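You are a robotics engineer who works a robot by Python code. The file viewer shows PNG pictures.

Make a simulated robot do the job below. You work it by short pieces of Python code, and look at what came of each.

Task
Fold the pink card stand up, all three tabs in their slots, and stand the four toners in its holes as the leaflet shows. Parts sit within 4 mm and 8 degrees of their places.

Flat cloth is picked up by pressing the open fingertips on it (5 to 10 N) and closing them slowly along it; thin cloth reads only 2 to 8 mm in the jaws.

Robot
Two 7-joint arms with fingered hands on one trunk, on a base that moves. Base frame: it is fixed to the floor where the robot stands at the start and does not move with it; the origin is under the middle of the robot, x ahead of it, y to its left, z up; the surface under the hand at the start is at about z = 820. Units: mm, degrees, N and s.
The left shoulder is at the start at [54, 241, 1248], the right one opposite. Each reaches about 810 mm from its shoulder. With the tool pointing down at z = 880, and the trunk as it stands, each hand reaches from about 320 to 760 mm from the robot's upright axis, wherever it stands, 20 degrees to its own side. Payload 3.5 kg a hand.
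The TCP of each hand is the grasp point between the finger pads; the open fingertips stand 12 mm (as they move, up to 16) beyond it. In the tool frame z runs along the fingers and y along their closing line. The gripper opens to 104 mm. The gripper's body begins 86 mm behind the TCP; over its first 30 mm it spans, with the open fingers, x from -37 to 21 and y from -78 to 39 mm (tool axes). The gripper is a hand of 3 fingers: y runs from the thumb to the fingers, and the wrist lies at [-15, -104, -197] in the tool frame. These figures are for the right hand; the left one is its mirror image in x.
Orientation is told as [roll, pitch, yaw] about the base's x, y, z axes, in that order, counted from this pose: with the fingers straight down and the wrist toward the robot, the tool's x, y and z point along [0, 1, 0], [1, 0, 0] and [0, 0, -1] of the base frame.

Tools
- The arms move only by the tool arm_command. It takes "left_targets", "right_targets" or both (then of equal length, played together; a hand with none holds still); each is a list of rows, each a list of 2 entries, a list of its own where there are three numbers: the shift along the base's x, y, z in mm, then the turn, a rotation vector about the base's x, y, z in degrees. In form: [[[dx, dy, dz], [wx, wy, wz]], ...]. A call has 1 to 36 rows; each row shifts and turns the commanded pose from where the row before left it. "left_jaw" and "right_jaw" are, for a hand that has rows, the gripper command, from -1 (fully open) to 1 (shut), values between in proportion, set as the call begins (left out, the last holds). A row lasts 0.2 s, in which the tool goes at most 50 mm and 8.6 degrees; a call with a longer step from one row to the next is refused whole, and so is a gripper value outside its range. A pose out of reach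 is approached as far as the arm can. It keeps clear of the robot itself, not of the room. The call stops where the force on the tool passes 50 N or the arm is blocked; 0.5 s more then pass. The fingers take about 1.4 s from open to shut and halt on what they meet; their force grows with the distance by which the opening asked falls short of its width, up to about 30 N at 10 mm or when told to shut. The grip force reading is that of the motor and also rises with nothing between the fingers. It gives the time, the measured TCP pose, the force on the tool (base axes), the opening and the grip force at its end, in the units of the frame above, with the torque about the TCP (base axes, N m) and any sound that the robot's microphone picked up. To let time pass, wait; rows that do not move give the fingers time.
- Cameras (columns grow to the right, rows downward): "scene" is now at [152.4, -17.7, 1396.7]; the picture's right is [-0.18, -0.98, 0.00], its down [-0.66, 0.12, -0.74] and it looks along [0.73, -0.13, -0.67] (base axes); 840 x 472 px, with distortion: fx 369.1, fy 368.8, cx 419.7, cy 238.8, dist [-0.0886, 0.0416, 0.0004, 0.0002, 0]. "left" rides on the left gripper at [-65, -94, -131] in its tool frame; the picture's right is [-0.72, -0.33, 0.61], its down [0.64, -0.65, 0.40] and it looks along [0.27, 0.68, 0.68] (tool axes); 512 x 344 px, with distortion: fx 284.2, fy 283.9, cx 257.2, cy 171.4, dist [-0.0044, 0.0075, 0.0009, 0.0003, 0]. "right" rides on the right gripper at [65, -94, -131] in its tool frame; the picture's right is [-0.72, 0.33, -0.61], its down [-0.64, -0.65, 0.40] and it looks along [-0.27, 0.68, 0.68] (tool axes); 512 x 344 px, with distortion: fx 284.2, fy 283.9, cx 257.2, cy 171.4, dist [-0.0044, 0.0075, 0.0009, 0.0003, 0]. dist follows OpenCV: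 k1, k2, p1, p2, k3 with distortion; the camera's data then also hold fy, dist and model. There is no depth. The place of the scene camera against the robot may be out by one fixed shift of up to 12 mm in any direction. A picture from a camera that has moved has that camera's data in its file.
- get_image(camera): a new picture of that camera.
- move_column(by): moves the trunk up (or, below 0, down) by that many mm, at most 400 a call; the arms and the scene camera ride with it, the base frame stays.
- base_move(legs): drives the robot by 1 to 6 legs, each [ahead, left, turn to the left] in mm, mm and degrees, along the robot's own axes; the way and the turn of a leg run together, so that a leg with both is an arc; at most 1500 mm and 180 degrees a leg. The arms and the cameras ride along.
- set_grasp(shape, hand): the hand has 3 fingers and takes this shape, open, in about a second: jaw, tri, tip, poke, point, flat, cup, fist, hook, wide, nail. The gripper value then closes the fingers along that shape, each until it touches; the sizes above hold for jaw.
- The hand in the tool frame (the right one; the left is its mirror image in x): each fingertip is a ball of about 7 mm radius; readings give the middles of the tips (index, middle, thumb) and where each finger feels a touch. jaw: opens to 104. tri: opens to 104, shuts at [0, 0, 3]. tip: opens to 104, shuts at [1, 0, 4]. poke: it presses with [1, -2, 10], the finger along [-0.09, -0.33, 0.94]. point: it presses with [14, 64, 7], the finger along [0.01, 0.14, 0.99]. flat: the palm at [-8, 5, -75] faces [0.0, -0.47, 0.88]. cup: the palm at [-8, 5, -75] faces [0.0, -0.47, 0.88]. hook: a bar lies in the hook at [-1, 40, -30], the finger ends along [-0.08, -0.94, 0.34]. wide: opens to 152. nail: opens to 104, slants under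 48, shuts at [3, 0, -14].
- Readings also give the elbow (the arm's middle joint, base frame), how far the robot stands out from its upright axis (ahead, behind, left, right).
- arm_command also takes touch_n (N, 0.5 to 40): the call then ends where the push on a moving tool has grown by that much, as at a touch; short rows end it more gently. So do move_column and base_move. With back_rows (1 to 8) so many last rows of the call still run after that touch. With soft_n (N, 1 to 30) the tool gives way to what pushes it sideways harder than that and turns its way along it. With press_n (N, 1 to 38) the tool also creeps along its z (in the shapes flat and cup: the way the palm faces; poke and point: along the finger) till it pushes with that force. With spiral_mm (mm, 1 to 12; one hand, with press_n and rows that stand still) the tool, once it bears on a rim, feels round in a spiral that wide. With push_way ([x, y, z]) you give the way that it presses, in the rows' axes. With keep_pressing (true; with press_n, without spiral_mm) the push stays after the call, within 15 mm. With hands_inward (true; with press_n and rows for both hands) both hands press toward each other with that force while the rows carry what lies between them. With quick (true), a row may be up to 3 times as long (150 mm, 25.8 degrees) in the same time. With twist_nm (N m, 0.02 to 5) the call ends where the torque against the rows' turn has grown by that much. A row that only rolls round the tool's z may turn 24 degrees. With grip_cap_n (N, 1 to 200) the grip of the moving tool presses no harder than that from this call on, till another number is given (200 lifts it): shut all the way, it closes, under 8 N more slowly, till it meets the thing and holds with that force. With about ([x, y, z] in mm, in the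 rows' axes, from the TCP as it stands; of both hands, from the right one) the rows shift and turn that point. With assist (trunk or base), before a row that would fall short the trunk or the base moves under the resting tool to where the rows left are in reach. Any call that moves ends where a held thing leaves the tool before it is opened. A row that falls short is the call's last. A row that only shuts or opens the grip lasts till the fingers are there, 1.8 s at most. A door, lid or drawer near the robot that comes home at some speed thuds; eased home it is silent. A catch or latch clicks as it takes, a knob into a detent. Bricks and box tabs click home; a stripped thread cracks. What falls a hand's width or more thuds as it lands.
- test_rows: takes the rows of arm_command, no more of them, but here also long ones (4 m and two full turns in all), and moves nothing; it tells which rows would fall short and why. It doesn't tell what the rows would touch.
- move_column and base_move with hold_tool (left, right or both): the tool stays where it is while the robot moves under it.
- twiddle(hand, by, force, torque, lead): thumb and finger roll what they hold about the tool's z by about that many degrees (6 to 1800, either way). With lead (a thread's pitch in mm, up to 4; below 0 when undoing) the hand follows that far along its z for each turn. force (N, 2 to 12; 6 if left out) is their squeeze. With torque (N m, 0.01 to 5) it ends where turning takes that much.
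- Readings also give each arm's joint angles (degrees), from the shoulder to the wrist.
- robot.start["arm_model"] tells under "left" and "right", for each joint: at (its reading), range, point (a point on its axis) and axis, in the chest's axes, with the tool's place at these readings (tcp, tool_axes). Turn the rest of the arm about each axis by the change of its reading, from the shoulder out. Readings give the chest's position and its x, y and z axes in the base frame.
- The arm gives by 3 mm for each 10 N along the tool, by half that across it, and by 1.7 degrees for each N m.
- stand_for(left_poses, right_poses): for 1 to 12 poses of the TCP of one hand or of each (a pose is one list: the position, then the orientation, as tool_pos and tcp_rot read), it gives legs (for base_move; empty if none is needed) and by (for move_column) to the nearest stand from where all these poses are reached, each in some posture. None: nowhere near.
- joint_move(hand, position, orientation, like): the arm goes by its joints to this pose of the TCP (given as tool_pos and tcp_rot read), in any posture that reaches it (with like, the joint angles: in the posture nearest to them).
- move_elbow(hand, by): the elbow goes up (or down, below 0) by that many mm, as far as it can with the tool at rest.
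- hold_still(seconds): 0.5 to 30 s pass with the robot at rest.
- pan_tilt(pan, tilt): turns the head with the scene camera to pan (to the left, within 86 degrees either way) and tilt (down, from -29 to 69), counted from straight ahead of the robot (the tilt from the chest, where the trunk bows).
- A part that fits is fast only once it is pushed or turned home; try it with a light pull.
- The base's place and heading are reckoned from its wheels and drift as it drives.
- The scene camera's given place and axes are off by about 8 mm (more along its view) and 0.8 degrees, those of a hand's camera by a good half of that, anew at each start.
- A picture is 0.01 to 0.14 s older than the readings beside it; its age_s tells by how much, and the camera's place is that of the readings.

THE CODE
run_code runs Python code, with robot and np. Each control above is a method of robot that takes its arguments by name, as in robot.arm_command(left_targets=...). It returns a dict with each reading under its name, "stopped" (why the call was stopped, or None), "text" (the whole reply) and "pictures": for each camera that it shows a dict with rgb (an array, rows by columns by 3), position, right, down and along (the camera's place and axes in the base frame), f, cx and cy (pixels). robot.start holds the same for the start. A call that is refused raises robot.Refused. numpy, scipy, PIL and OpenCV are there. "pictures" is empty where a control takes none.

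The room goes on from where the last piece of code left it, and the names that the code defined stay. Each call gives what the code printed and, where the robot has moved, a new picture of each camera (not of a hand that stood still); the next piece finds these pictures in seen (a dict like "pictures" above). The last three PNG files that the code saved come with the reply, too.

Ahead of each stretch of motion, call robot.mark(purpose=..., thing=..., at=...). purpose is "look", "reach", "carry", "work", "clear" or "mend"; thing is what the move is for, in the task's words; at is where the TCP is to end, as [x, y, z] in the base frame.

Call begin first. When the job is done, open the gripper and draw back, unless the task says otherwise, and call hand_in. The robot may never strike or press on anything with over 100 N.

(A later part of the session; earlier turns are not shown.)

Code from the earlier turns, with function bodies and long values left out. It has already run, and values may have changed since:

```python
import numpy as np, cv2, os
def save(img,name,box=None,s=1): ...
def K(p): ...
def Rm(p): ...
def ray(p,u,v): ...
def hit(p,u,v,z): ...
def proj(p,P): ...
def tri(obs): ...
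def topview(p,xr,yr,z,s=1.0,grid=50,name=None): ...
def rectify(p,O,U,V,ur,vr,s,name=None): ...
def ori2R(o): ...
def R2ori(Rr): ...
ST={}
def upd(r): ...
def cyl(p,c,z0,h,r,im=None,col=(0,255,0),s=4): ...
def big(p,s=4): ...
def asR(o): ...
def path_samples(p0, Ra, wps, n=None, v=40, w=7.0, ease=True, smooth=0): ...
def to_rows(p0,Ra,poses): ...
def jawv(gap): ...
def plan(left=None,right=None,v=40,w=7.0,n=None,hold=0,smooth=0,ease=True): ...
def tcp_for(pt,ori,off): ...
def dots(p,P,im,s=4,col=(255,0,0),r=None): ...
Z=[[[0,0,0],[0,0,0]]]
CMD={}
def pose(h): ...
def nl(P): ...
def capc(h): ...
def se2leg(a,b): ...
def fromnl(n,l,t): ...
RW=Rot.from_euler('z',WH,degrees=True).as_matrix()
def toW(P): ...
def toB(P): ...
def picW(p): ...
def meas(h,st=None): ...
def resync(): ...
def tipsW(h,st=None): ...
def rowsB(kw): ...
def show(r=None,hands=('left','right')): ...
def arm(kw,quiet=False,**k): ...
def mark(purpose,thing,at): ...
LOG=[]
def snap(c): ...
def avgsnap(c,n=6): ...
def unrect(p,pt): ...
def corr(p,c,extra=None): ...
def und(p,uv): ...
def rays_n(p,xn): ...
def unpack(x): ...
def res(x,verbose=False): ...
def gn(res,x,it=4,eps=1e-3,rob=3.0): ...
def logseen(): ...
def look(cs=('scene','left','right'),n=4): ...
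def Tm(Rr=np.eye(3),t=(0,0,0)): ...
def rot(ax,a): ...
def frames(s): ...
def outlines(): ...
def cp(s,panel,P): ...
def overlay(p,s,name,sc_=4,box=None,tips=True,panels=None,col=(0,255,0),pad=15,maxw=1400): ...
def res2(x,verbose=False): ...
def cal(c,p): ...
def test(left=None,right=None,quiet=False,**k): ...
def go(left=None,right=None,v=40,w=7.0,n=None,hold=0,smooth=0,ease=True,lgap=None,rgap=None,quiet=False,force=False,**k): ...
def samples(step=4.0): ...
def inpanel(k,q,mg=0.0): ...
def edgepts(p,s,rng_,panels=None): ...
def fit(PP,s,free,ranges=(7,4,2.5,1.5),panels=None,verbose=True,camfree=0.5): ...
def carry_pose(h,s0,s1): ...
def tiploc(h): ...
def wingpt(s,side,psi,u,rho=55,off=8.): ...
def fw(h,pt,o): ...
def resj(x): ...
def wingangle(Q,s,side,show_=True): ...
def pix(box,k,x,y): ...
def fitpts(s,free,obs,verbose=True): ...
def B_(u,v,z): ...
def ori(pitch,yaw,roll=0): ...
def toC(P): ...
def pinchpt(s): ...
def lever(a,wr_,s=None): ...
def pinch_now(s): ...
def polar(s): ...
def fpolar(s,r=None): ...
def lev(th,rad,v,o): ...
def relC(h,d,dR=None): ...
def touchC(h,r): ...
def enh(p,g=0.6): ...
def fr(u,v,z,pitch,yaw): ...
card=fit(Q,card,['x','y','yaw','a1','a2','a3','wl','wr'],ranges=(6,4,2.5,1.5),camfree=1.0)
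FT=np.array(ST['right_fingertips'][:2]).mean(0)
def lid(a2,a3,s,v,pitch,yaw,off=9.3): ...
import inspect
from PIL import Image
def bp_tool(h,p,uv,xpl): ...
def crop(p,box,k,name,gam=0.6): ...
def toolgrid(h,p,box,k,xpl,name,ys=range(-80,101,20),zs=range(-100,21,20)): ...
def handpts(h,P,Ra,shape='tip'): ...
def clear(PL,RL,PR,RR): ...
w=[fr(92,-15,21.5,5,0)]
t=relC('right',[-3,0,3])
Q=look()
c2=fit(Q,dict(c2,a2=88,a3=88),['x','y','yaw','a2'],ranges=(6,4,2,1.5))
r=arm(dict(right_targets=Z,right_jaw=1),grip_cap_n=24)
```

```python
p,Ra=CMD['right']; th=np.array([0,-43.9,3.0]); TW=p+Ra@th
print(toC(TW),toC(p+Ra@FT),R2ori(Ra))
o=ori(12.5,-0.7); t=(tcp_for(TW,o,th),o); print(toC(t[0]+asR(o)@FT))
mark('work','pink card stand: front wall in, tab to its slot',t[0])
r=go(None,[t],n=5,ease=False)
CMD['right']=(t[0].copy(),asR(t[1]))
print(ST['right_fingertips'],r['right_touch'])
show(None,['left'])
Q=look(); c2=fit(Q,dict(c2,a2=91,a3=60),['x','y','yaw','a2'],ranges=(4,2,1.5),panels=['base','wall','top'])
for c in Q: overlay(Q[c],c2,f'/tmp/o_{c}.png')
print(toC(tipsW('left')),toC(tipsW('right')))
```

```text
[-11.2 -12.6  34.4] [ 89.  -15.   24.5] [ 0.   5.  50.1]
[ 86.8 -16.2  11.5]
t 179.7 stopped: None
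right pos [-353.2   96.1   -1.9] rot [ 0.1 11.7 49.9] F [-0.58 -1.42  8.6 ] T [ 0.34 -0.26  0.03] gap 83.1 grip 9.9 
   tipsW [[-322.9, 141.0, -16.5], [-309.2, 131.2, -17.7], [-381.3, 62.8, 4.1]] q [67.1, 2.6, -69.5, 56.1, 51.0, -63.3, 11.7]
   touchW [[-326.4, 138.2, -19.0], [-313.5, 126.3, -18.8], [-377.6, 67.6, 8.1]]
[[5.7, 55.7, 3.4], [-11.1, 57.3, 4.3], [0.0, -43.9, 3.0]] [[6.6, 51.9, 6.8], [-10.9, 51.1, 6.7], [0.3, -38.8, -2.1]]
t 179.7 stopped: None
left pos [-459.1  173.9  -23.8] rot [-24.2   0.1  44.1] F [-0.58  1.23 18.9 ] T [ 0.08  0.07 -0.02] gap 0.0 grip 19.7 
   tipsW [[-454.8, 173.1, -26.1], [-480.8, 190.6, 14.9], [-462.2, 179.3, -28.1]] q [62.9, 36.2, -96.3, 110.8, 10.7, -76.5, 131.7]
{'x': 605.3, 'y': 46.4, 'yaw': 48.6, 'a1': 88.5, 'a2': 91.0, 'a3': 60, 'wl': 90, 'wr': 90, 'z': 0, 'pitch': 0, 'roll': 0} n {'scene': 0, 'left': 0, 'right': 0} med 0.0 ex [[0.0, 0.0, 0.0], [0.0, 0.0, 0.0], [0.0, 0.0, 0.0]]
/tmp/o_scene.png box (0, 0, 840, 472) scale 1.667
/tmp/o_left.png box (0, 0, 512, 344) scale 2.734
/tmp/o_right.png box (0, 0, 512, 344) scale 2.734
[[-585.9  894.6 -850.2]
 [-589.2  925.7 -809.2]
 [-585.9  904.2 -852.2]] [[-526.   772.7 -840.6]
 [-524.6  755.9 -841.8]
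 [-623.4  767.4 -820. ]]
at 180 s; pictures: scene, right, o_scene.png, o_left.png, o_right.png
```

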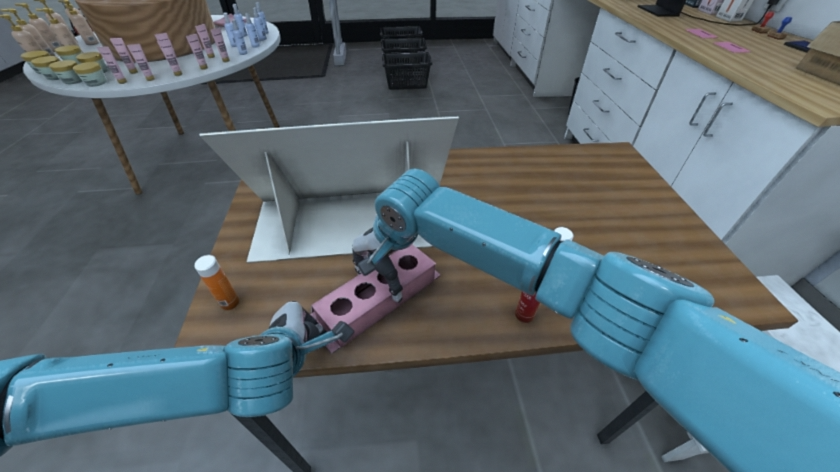

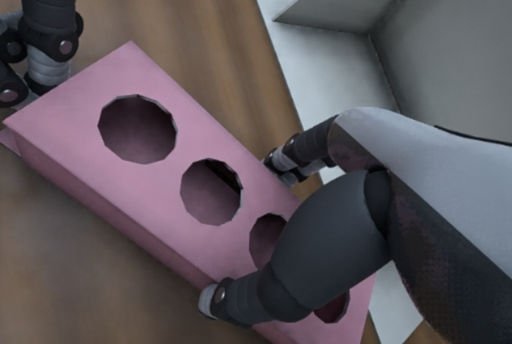

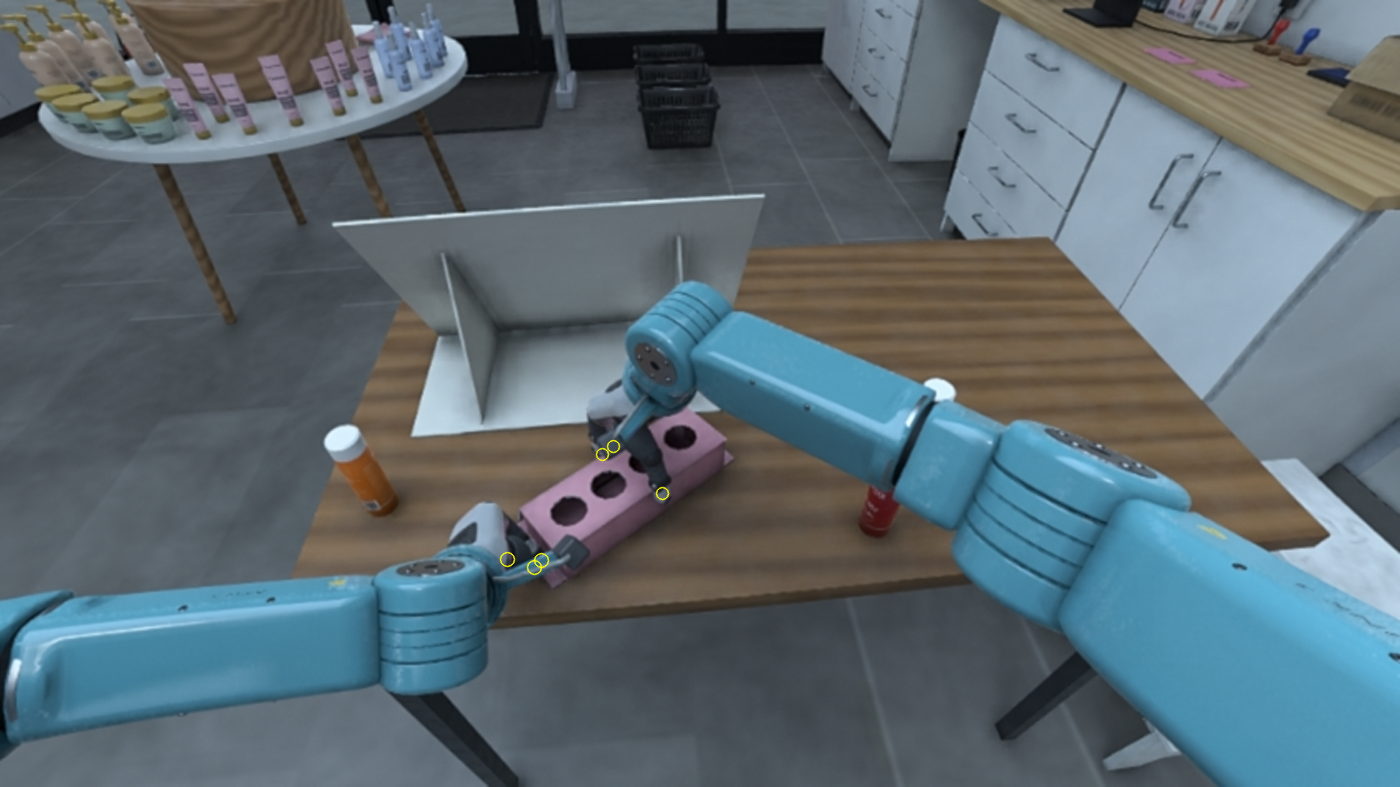

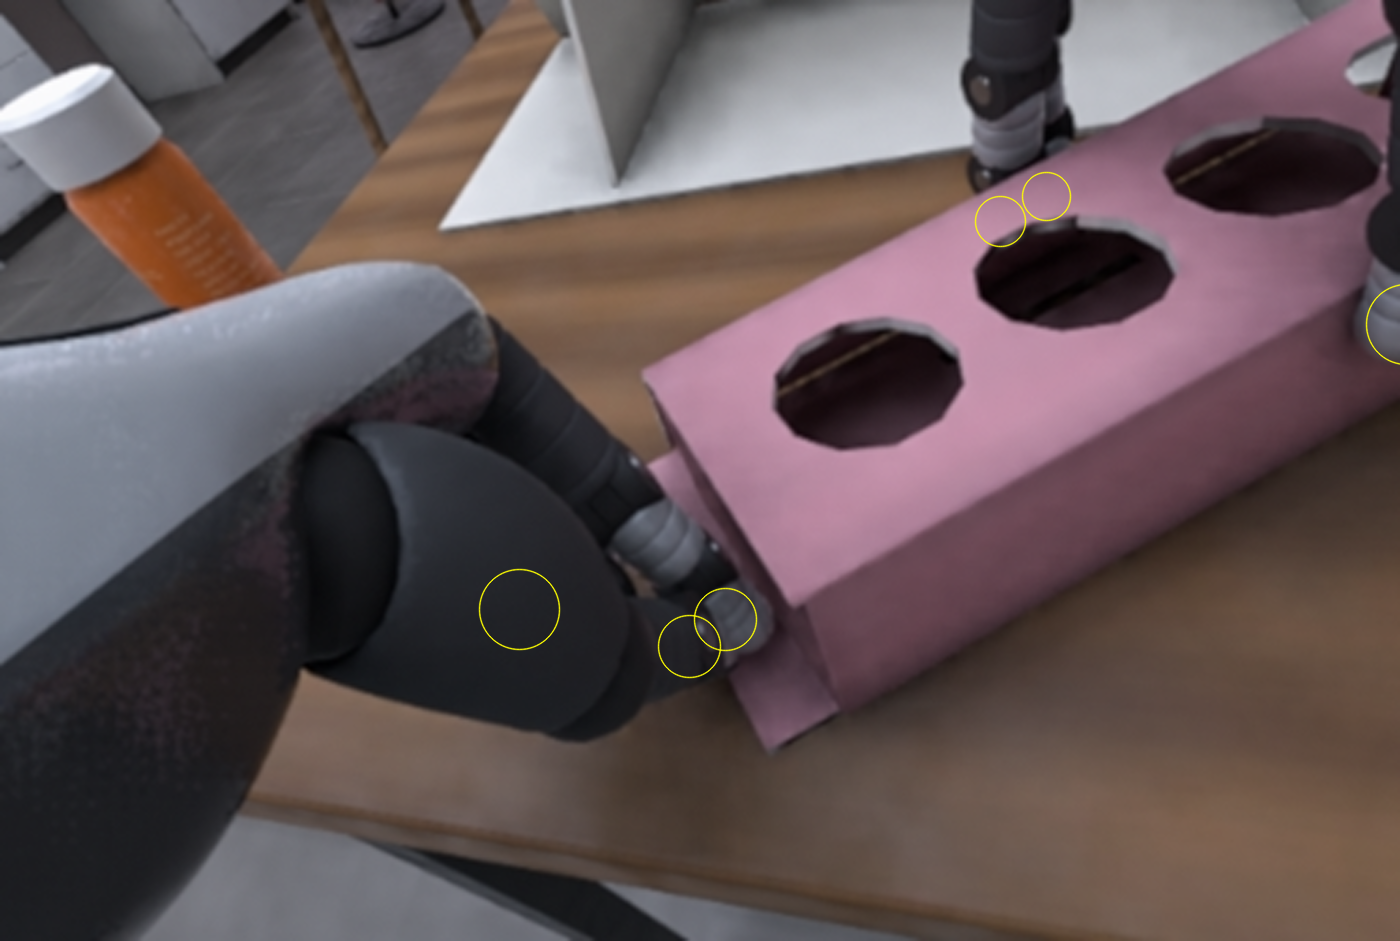

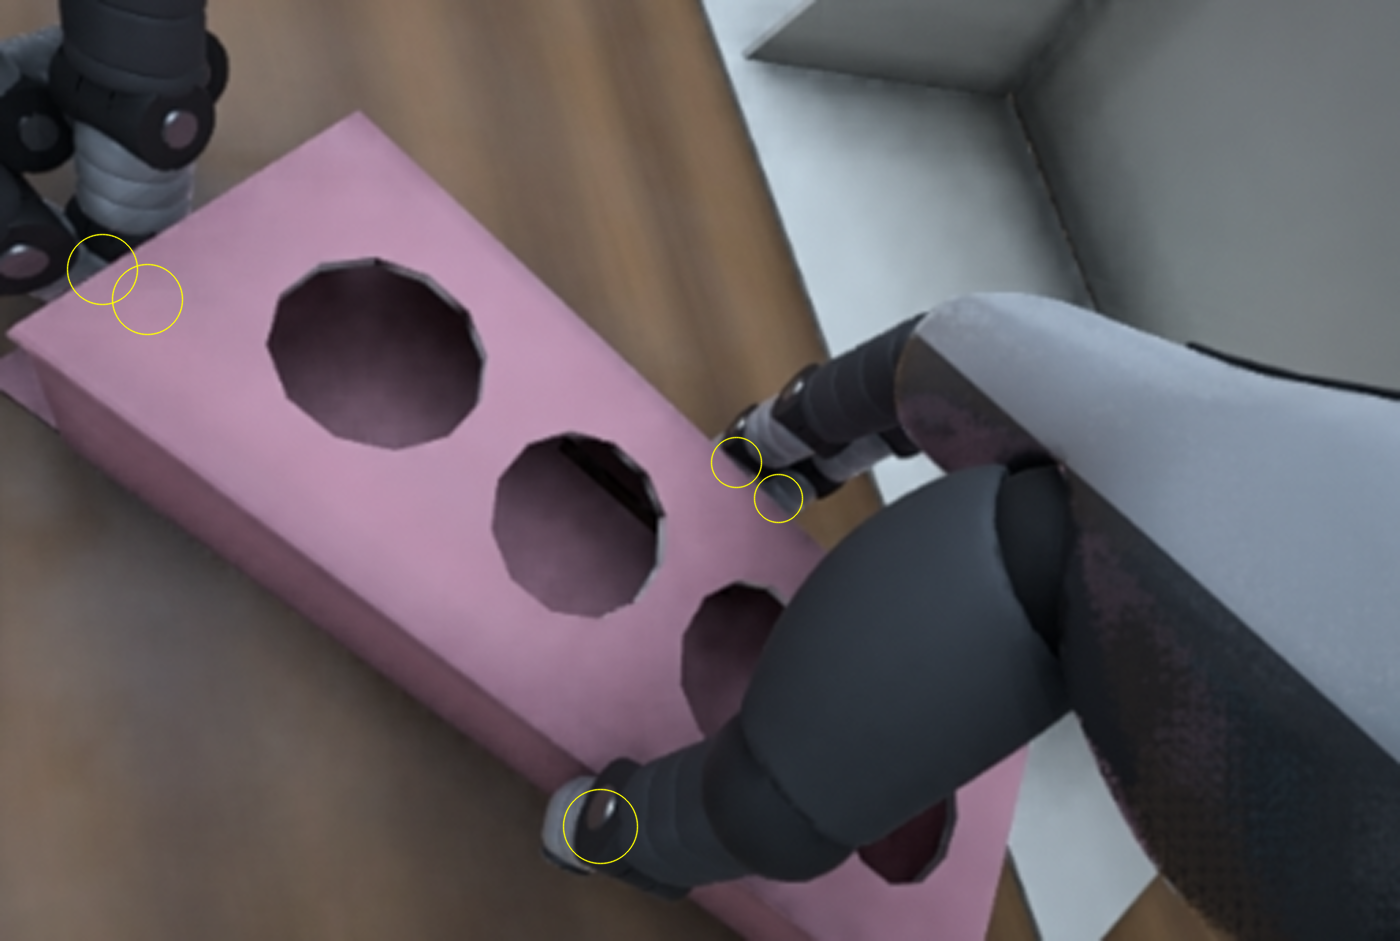

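```python
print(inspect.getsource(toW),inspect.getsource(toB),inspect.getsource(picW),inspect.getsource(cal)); print(RW)
l=LOG[-4]; print(l['cam'],l['st']['time_s'],l['p']['position'])
est=[]
for b,wv in (([975.0,3.3,861.2],[639.5,68.7,861.2]),([1092.4,-50.3,834.9],[534.5,143.8,834.9]),([971.9,-1.4,870.8],[643.4,72.8,870.8])):
    est.append(np.array(b)-RW@np.array(wv))
print(np.array(est))
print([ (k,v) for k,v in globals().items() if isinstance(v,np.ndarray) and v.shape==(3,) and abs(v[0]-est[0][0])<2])
```

```text
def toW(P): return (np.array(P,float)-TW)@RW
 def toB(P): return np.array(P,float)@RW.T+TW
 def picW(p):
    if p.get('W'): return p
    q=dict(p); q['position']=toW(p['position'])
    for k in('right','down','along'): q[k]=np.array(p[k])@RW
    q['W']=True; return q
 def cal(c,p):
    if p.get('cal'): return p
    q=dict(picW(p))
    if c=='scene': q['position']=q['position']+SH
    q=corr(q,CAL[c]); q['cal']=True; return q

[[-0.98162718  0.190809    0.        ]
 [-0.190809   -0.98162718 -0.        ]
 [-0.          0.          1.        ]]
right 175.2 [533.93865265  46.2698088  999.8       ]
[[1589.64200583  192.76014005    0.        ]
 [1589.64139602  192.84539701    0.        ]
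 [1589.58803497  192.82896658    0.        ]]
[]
at 180 s; pictures: none, as the robot has not moved
```

```python
TW=np.array([1589.62,192.81,0.0]); del LOG[-3:]
show(None); print(CMD['right'][0].round(1))
Q=look(); c2=fit(Q,dict(c2,a2=91,a3=60),['x','y','yaw','a2'],ranges=(4,2,1.5),panels=['base','wall','top'])
card.update(x=c2['x'],y=c2['y'],yaw=c2['yaw'],a2=91,a3=62)
for c in ('scene','left'): overlay(Q[c],card,f'/tmp/o_{c}.png')
print(toC(tipsW('left')),toC(tipsW('right')), toC(CMD['right'][0]+CMD['right'][1]@FT))
```

```text
t 179.7 stopped: None
left pos [533.4 144.7 834.7] rot [-24.2   0.1  44.1] F [-0.58  1.23 18.9 ] T [ 0.08  0.07 -0.02] gap 0.0 grip 19.7 
   tipsW [[537.7, 143.9, 832.4], [511.7, 161.3, 873.4], [530.3, 150.1, 830.3]] q [62.9, 36.2, -96.3, 110.8, 10.7, -76.5, 131.7]
right pos [639.3  66.8 856.6] rot [ 0.1 11.7 49.9] F [-0.58 -1.42  8.6 ] T [ 0.34 -0.26  0.03] gap 83.1 grip 9.9 
   tipsW [[669.6, 111.7, 842.0], [683.4, 102.0, 840.8], [611.2, 33.5, 862.6]] q [67.1, 2.6, -69.5, 56.1, 51.0, -63.3, 11.7]
[638.   65.2 851.9]
{'x': 605.1, 'y': 46.5, 'yaw': 48.6, 'a1': 88.5, 'a2': 91.6, 'a3': 60, 'wl': 90, 'wr': 90, 'z': 0, 'pitch': 0, 'roll': 0} n {'scene': 119, 'left': 11, 'right': 37} med 0.15 ex [[-0.0, -0.1, 0.1], [0.1, -0.1, 0.2], [-0.1, 0.4, 0.1]]
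/tmp/o_scene.png box (288, 227, 455, 367) scale 7.857
/tmp/o_left.png box (211, 0, 512, 293) scale 3.754
[[ 28.4 114.9   8.3]
 [ 24.3 146.   49.3]
 [ 28.2 124.6   6.2]] [[ 91.6  -5.3  17.9]
 [ 93.3 -22.1  16.7]
 [ -5.7 -13.2  38.5]] [ 90.4 -14.1  11.5]
at 180 s; pictures: o_scene.png, o_left.png
```

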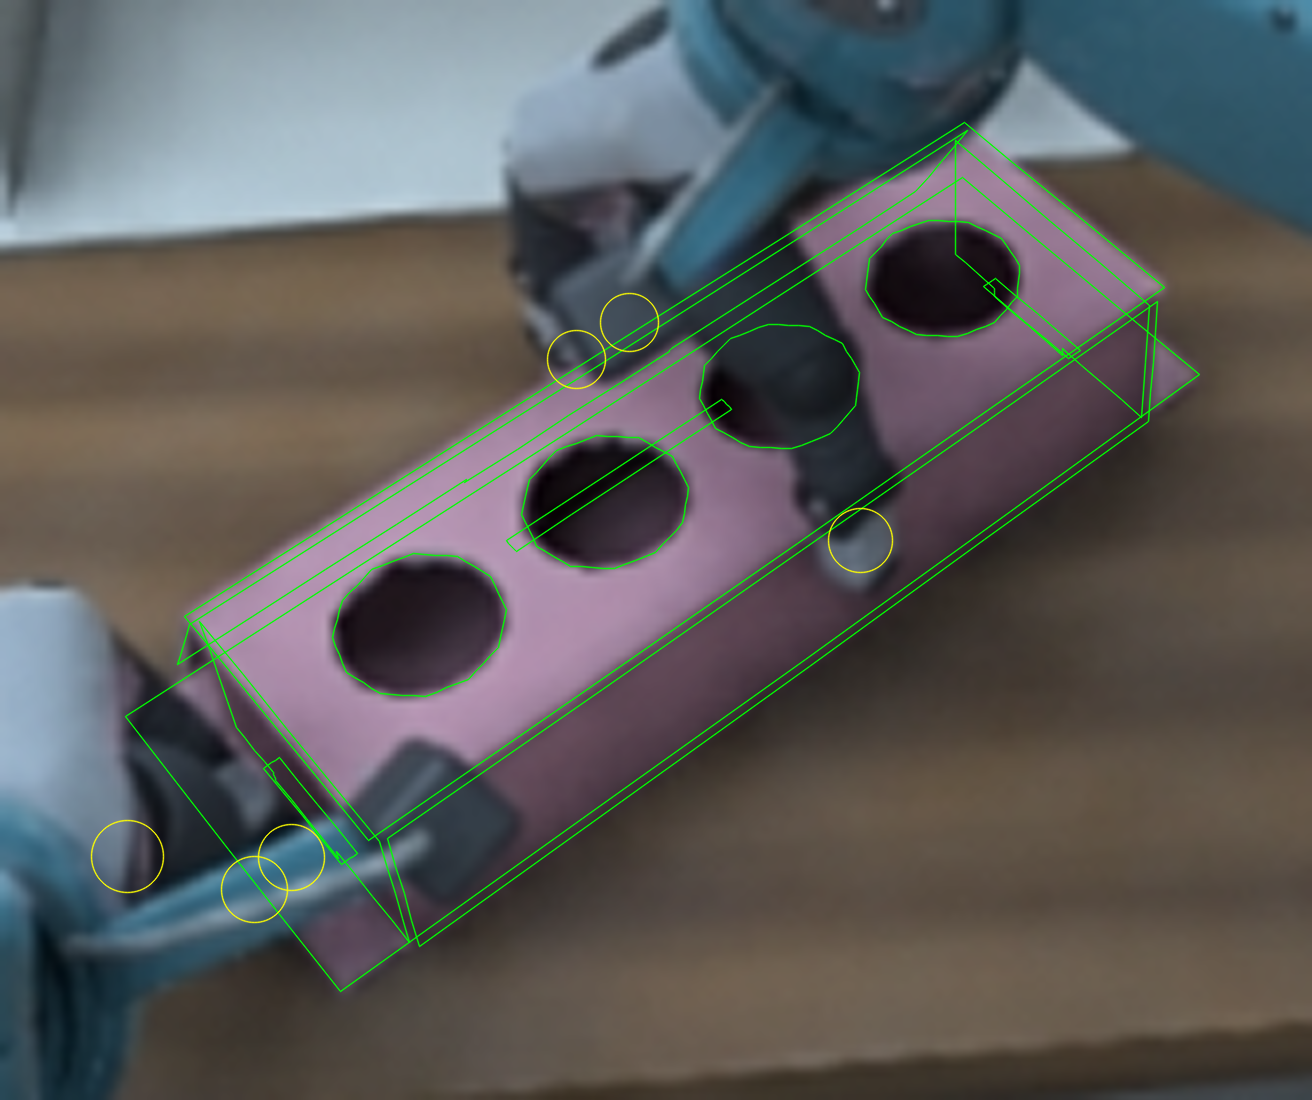

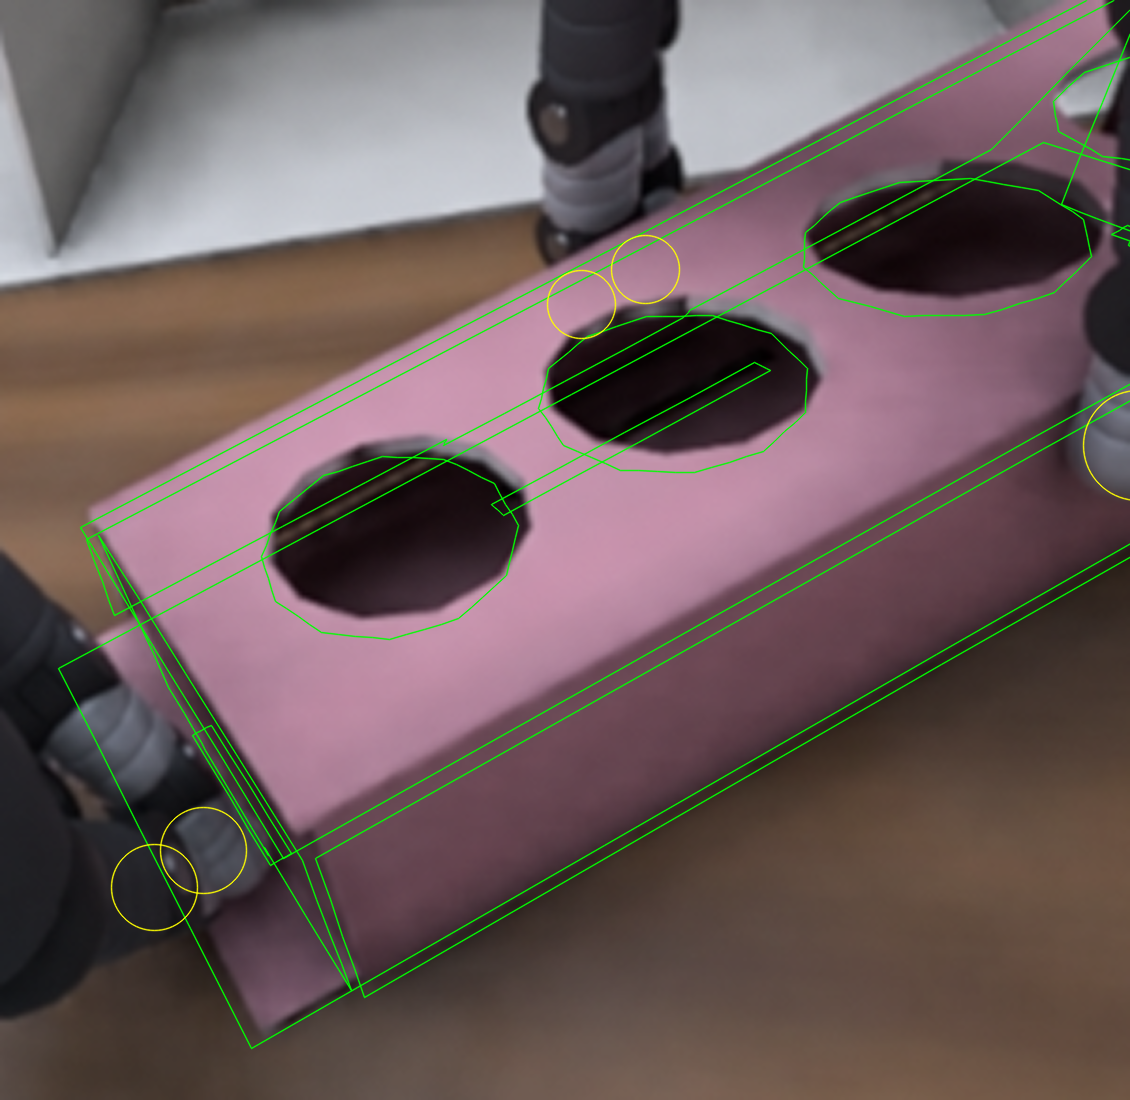

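```python
t=relC('right',[-1,0,7])
mark('work','pink card stand: front wall in, tab to its slot',t[0])
r=go(None,[t],n=3,hold=3,ease=False,rgap=50,grip_cap_n=25)
CMD['right']=(t[0].copy(),t[1])
print(ST['right_fingertips'],r['right_touch'])
show(None,['left'])
print(toC(tipsW('left')),toC(tipsW('right')), toC(CMD['right'][0]+CMD['right'][1]@FT))
```

```text
t 182.4 stopped: None
right pos [636.7  65.9 857.4] rot [ 0.1 11.6 49.7] F [0.07 0.67 0.07] T [ 0.58 -0.43  0.14] gap 72.4 grip 24.9 
   tipsW [[666.5, 109.3, 842.6], [679.2, 100.3, 841.8], [610.7, 35.5, 862.9]] q [67.0, 3.1, -69.4, 57.1, 50.8, -63.7, 12.3]
   touchW [[664.6, 107.8, 841.2], [677.0, 96.4, 840.0], [613.9, 38.9, 865.5]]
[[5.3, 54.3, 4.0], [-10.2, 55.8, 4.5], [0.1, -40.3, 2.7]] [[5.8, 52.2, 5.8], [-11.1, 51.8, 7.1], [-0.1, -36.2, -0.8]]
t 182.4 stopped: None
left pos [530.9 141.1 832.7] rot [-24.1   0.4  43.9] F [-5.77 -2.44 19.7 ] T [0.1  0.09 0.09] gap 0.0 grip 20.2 
   tipsW [[528.0, 133.3, 835.7], [509.1, 163.5, 882.5], [531.1, 148.8, 830.6]] q [62.6, 36.0, -96.4, 111.0, 10.5, -76.6, 131.9]
[[ 14.1 115.2  11.6]
 [ 24.3 149.4  58.4]
 [ 27.8 123.2   6.5]] [[ 87.7  -4.5  18.5]
 [ 89.4 -20.   17.7]
 [ -4.6 -11.5  38.8]] [ 89.4 -14.1  18.5]
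at 182 s; pictures: scene, right
```

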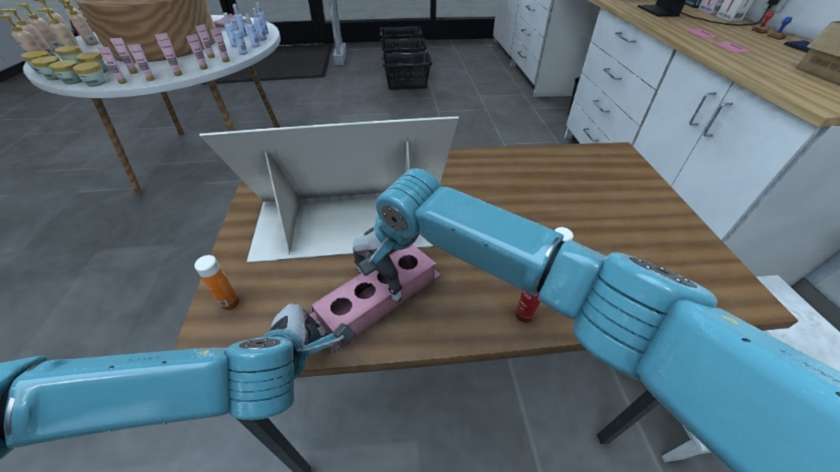

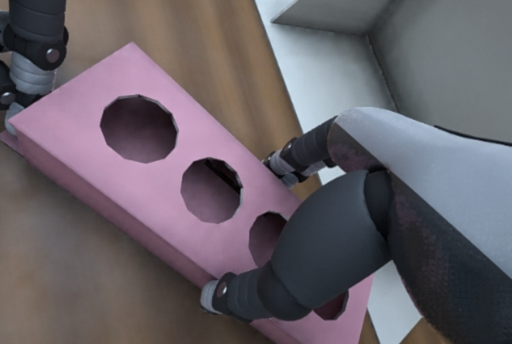

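```python
p,Ra=CMD['right']; th=np.array([0,-40.3,2.7]); thW=p+Ra@th; o0=R2ori(Ra); print(o0)
o=[0,o0[1]-3.5,o0[2]]; t=(tcp_for(thW,o,th),o)
mark('work','pink card stand: front wall in, tab to its slot',t[0])
r=go(None,[t],n=3,hold=3,ease=False)
CMD['right']=(t[0].copy(),asR(t[1]))
print(ST['right_fingertips'],r['right_touch'])
show(None,['left'])
Q=look()
for c in Q: overlay(Q[c],dict(card,a3=75),f'/tmp/o_{c}.png')
print(toC(tipsW('left')),toC(tipsW('right')), toC(CMD['right'][0]+CMD['right'][1]@FT))
```

```text
[ 0.  12.5 49.4]
t 184.3 stopped: None
right pos [639.2  65.8 860.5] rot [ 0.   8.9 49.5] F [-0.82  0.11 -0.35] T [ 0.23 -0.18  0.1 ] gap 70.9 grip 24.7 
   tipsW [[669.0, 109.3, 848.7], [681.3, 99.4, 847.9], [614.4, 37.1, 864.1]] q [65.8, 5.4, -69.3, 61.7, 48.7, -62.2, 14.6]
   touchW [[667.1, 107.8, 845.7], [680.0, 95.7, 845.7], [616.7, 40.0, 864.5]]
[[5.6, 53.6, 3.5], [-10.2, 54.2, 4.3], [0.2, -38.1, 2.3]] [[6.1, 51.7, 6.9], [-11.6, 50.9, 7.0], [0.3, -34.5, 1.4]]
t 184.3 stopped: None
left pos [531.2 141.1 832.6] rot [-24.1   0.4  43.9] F [-5.78 -1.93 19.7 ] T [0.1  0.04 0.04] gap 0.0 grip 19.7 
   tipsW [[528.3, 133.4, 835.6], [509.4, 163.6, 882.4], [531.4, 148.8, 830.5]] q [62.6, 36.0, -96.4, 111.0, 10.5, -76.6, 131.9]
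/tmp/o_scene.png box (288, 227, 455, 367) scale 7.857
/tmp/o_left.png box (208, 0, 512, 286) scale 3.846
/tmp/o_right.png box (0, 31, 384, 344) scale 3.514
[[ 14.4 115.   11.5]
 [ 24.5 149.2  58.3]
 [ 28.  123.    6.4]] [[ 89.4  -6.4  24.6]
 [ 90.1 -22.2  23.8]
 [ -0.9 -13.2  40. ]] [ 90.5 -14.   24.3]
at 184 s; pictures: scene, o_scene.png, o_left.png, o_right.png
```

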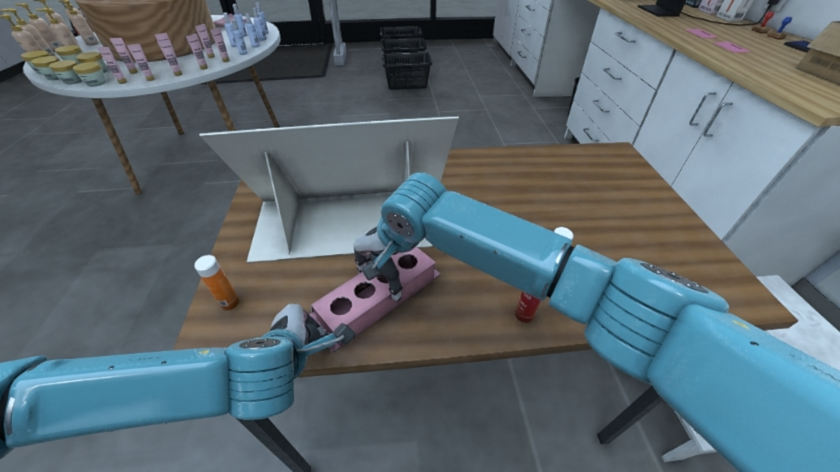

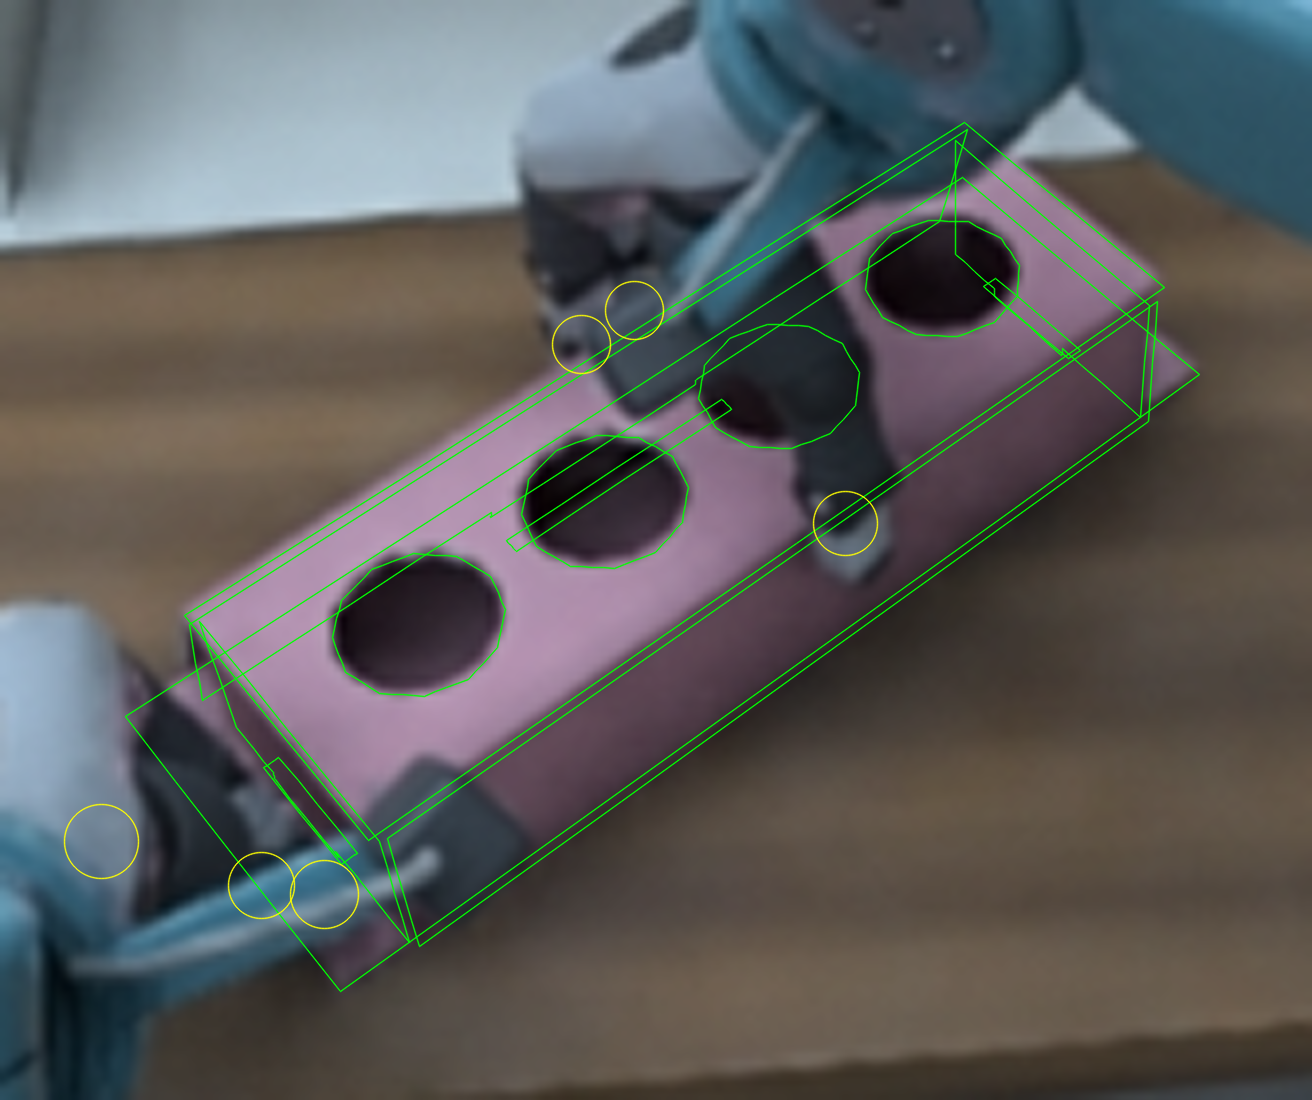

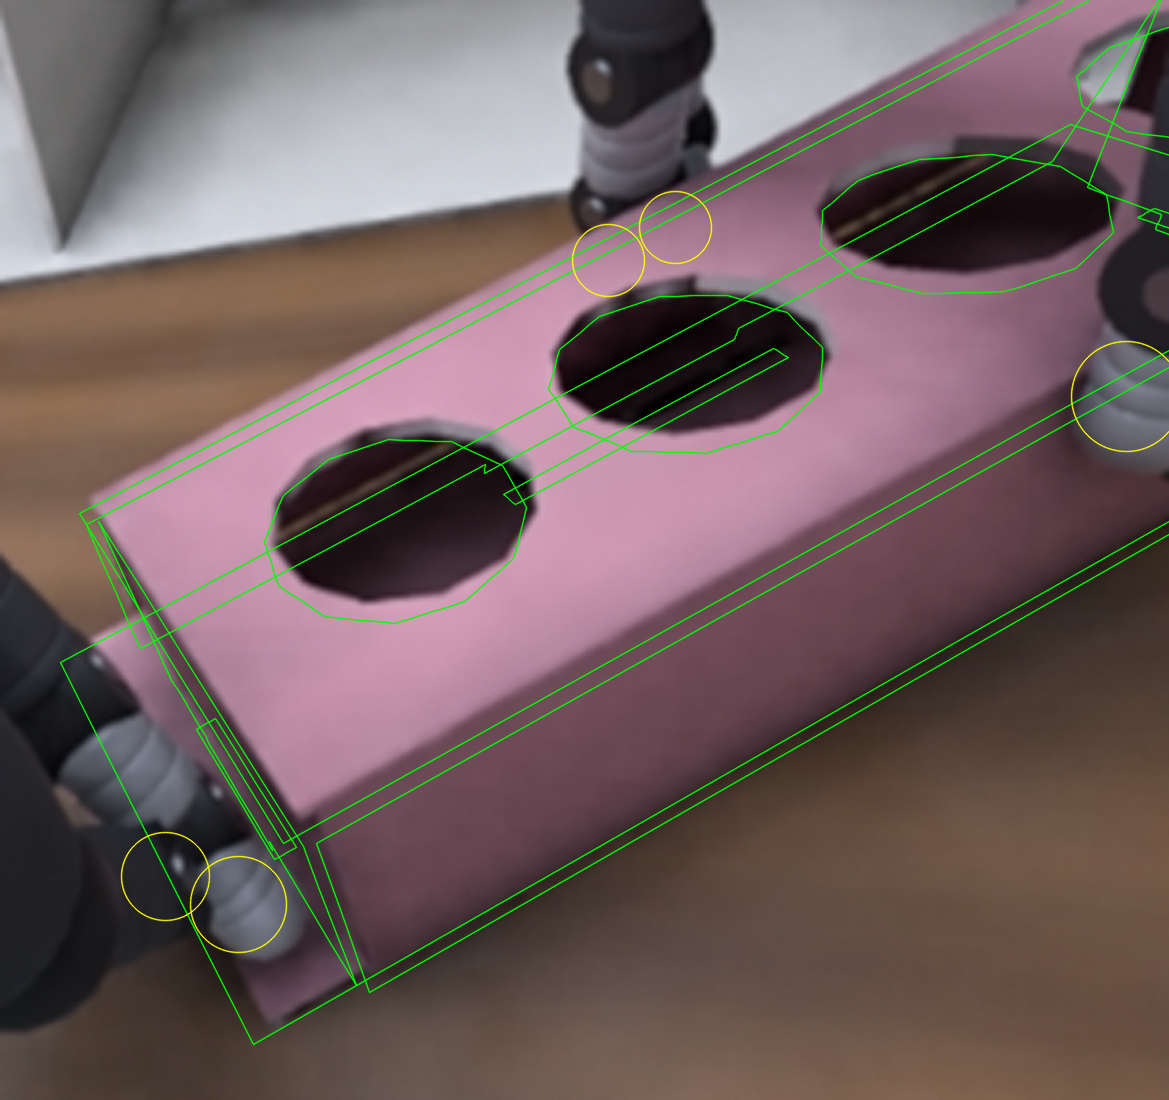

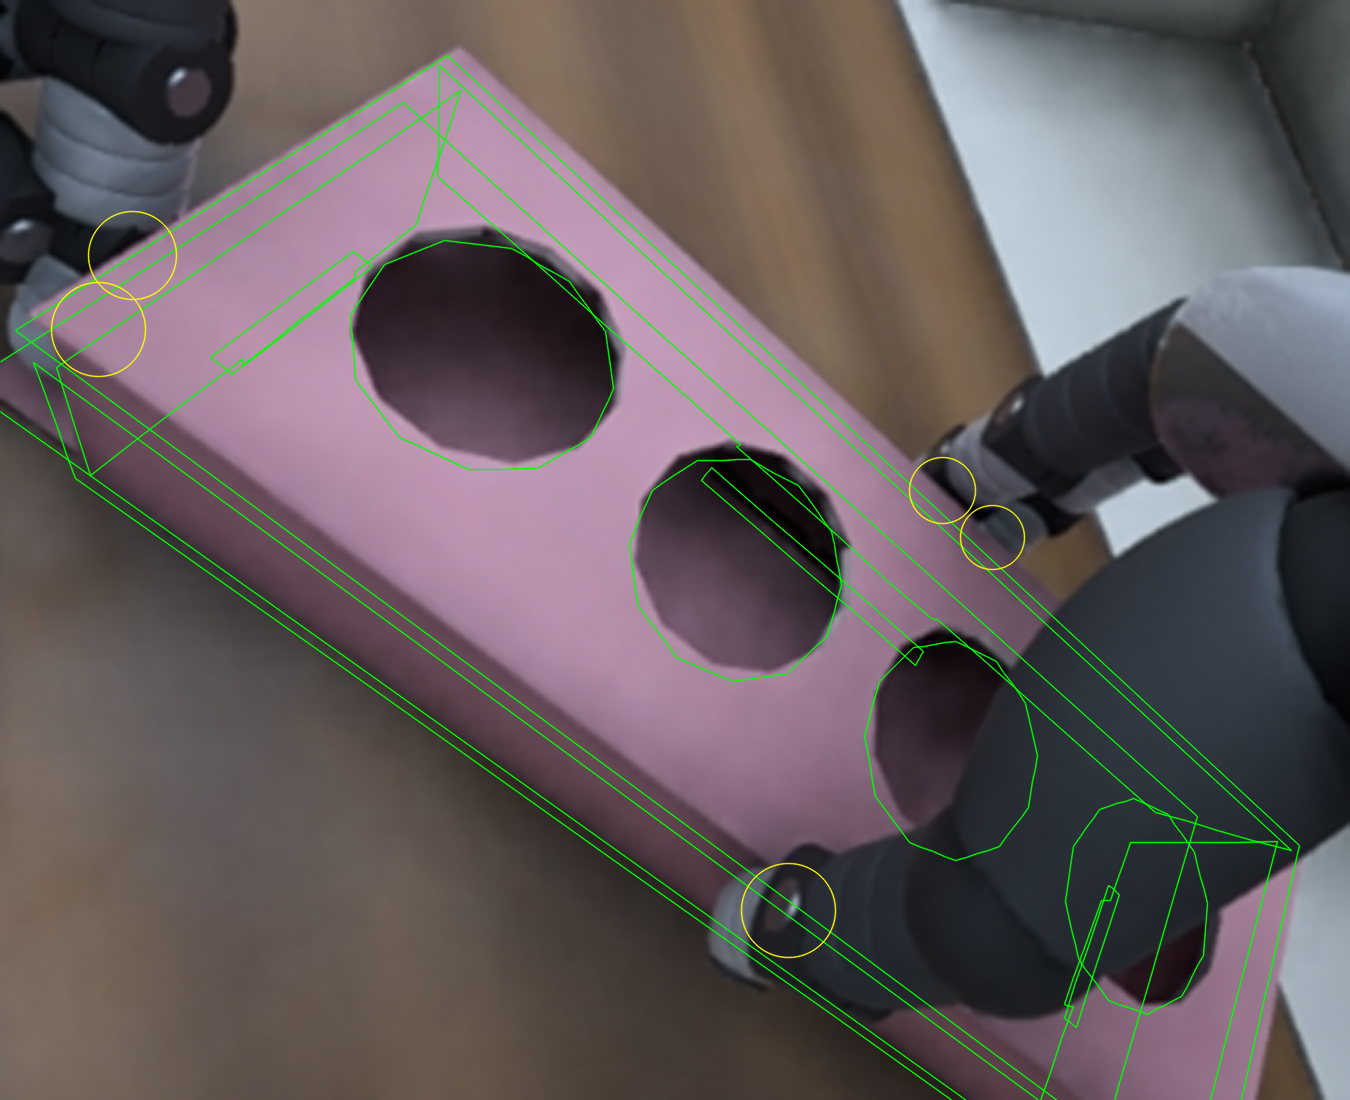

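```python
ps=[picW(robot.get_image(camera='left')['pictures']['left']) for i in range(16)]
pl=dict(Q['left']); avg=np.mean([q['rgb'].astype(float) for q in ps],0)
box=(215,20,512,190)
im=np.clip(255*(avg[box[1]:box[3],box[0]:box[2]]/160.)**0.55,0,255).astype(np.uint8)
Image.fromarray(cv2.resize(im,None,fx=5.5,fy=5.5,interpolation=cv2.INTER_CUBIC)).save('/tmp/a.png')
ps=[picW(robot.get_image(camera='right')['pictures']['right']) for i in range(16)]
avg=np.mean([q['rgb'].astype(float) for q in ps],0)
box=(90,80,330,260)
im=np.clip(255*(avg[box[1]:box[3],box[0]:box[2]]/160.)**0.55,0,255).astype(np.uint8)
Image.fromarray(cv2.resize(im,None,fx=6,fy=6,interpolation=cv2.INTER_CUBIC)).save('/tmp/b.png')
crop(Q['scene'],(292,280,362,350),14,'/tmp/c.png',0.7)
```

```text
at 184 s; pictures: a.png, b.png, c.png
```

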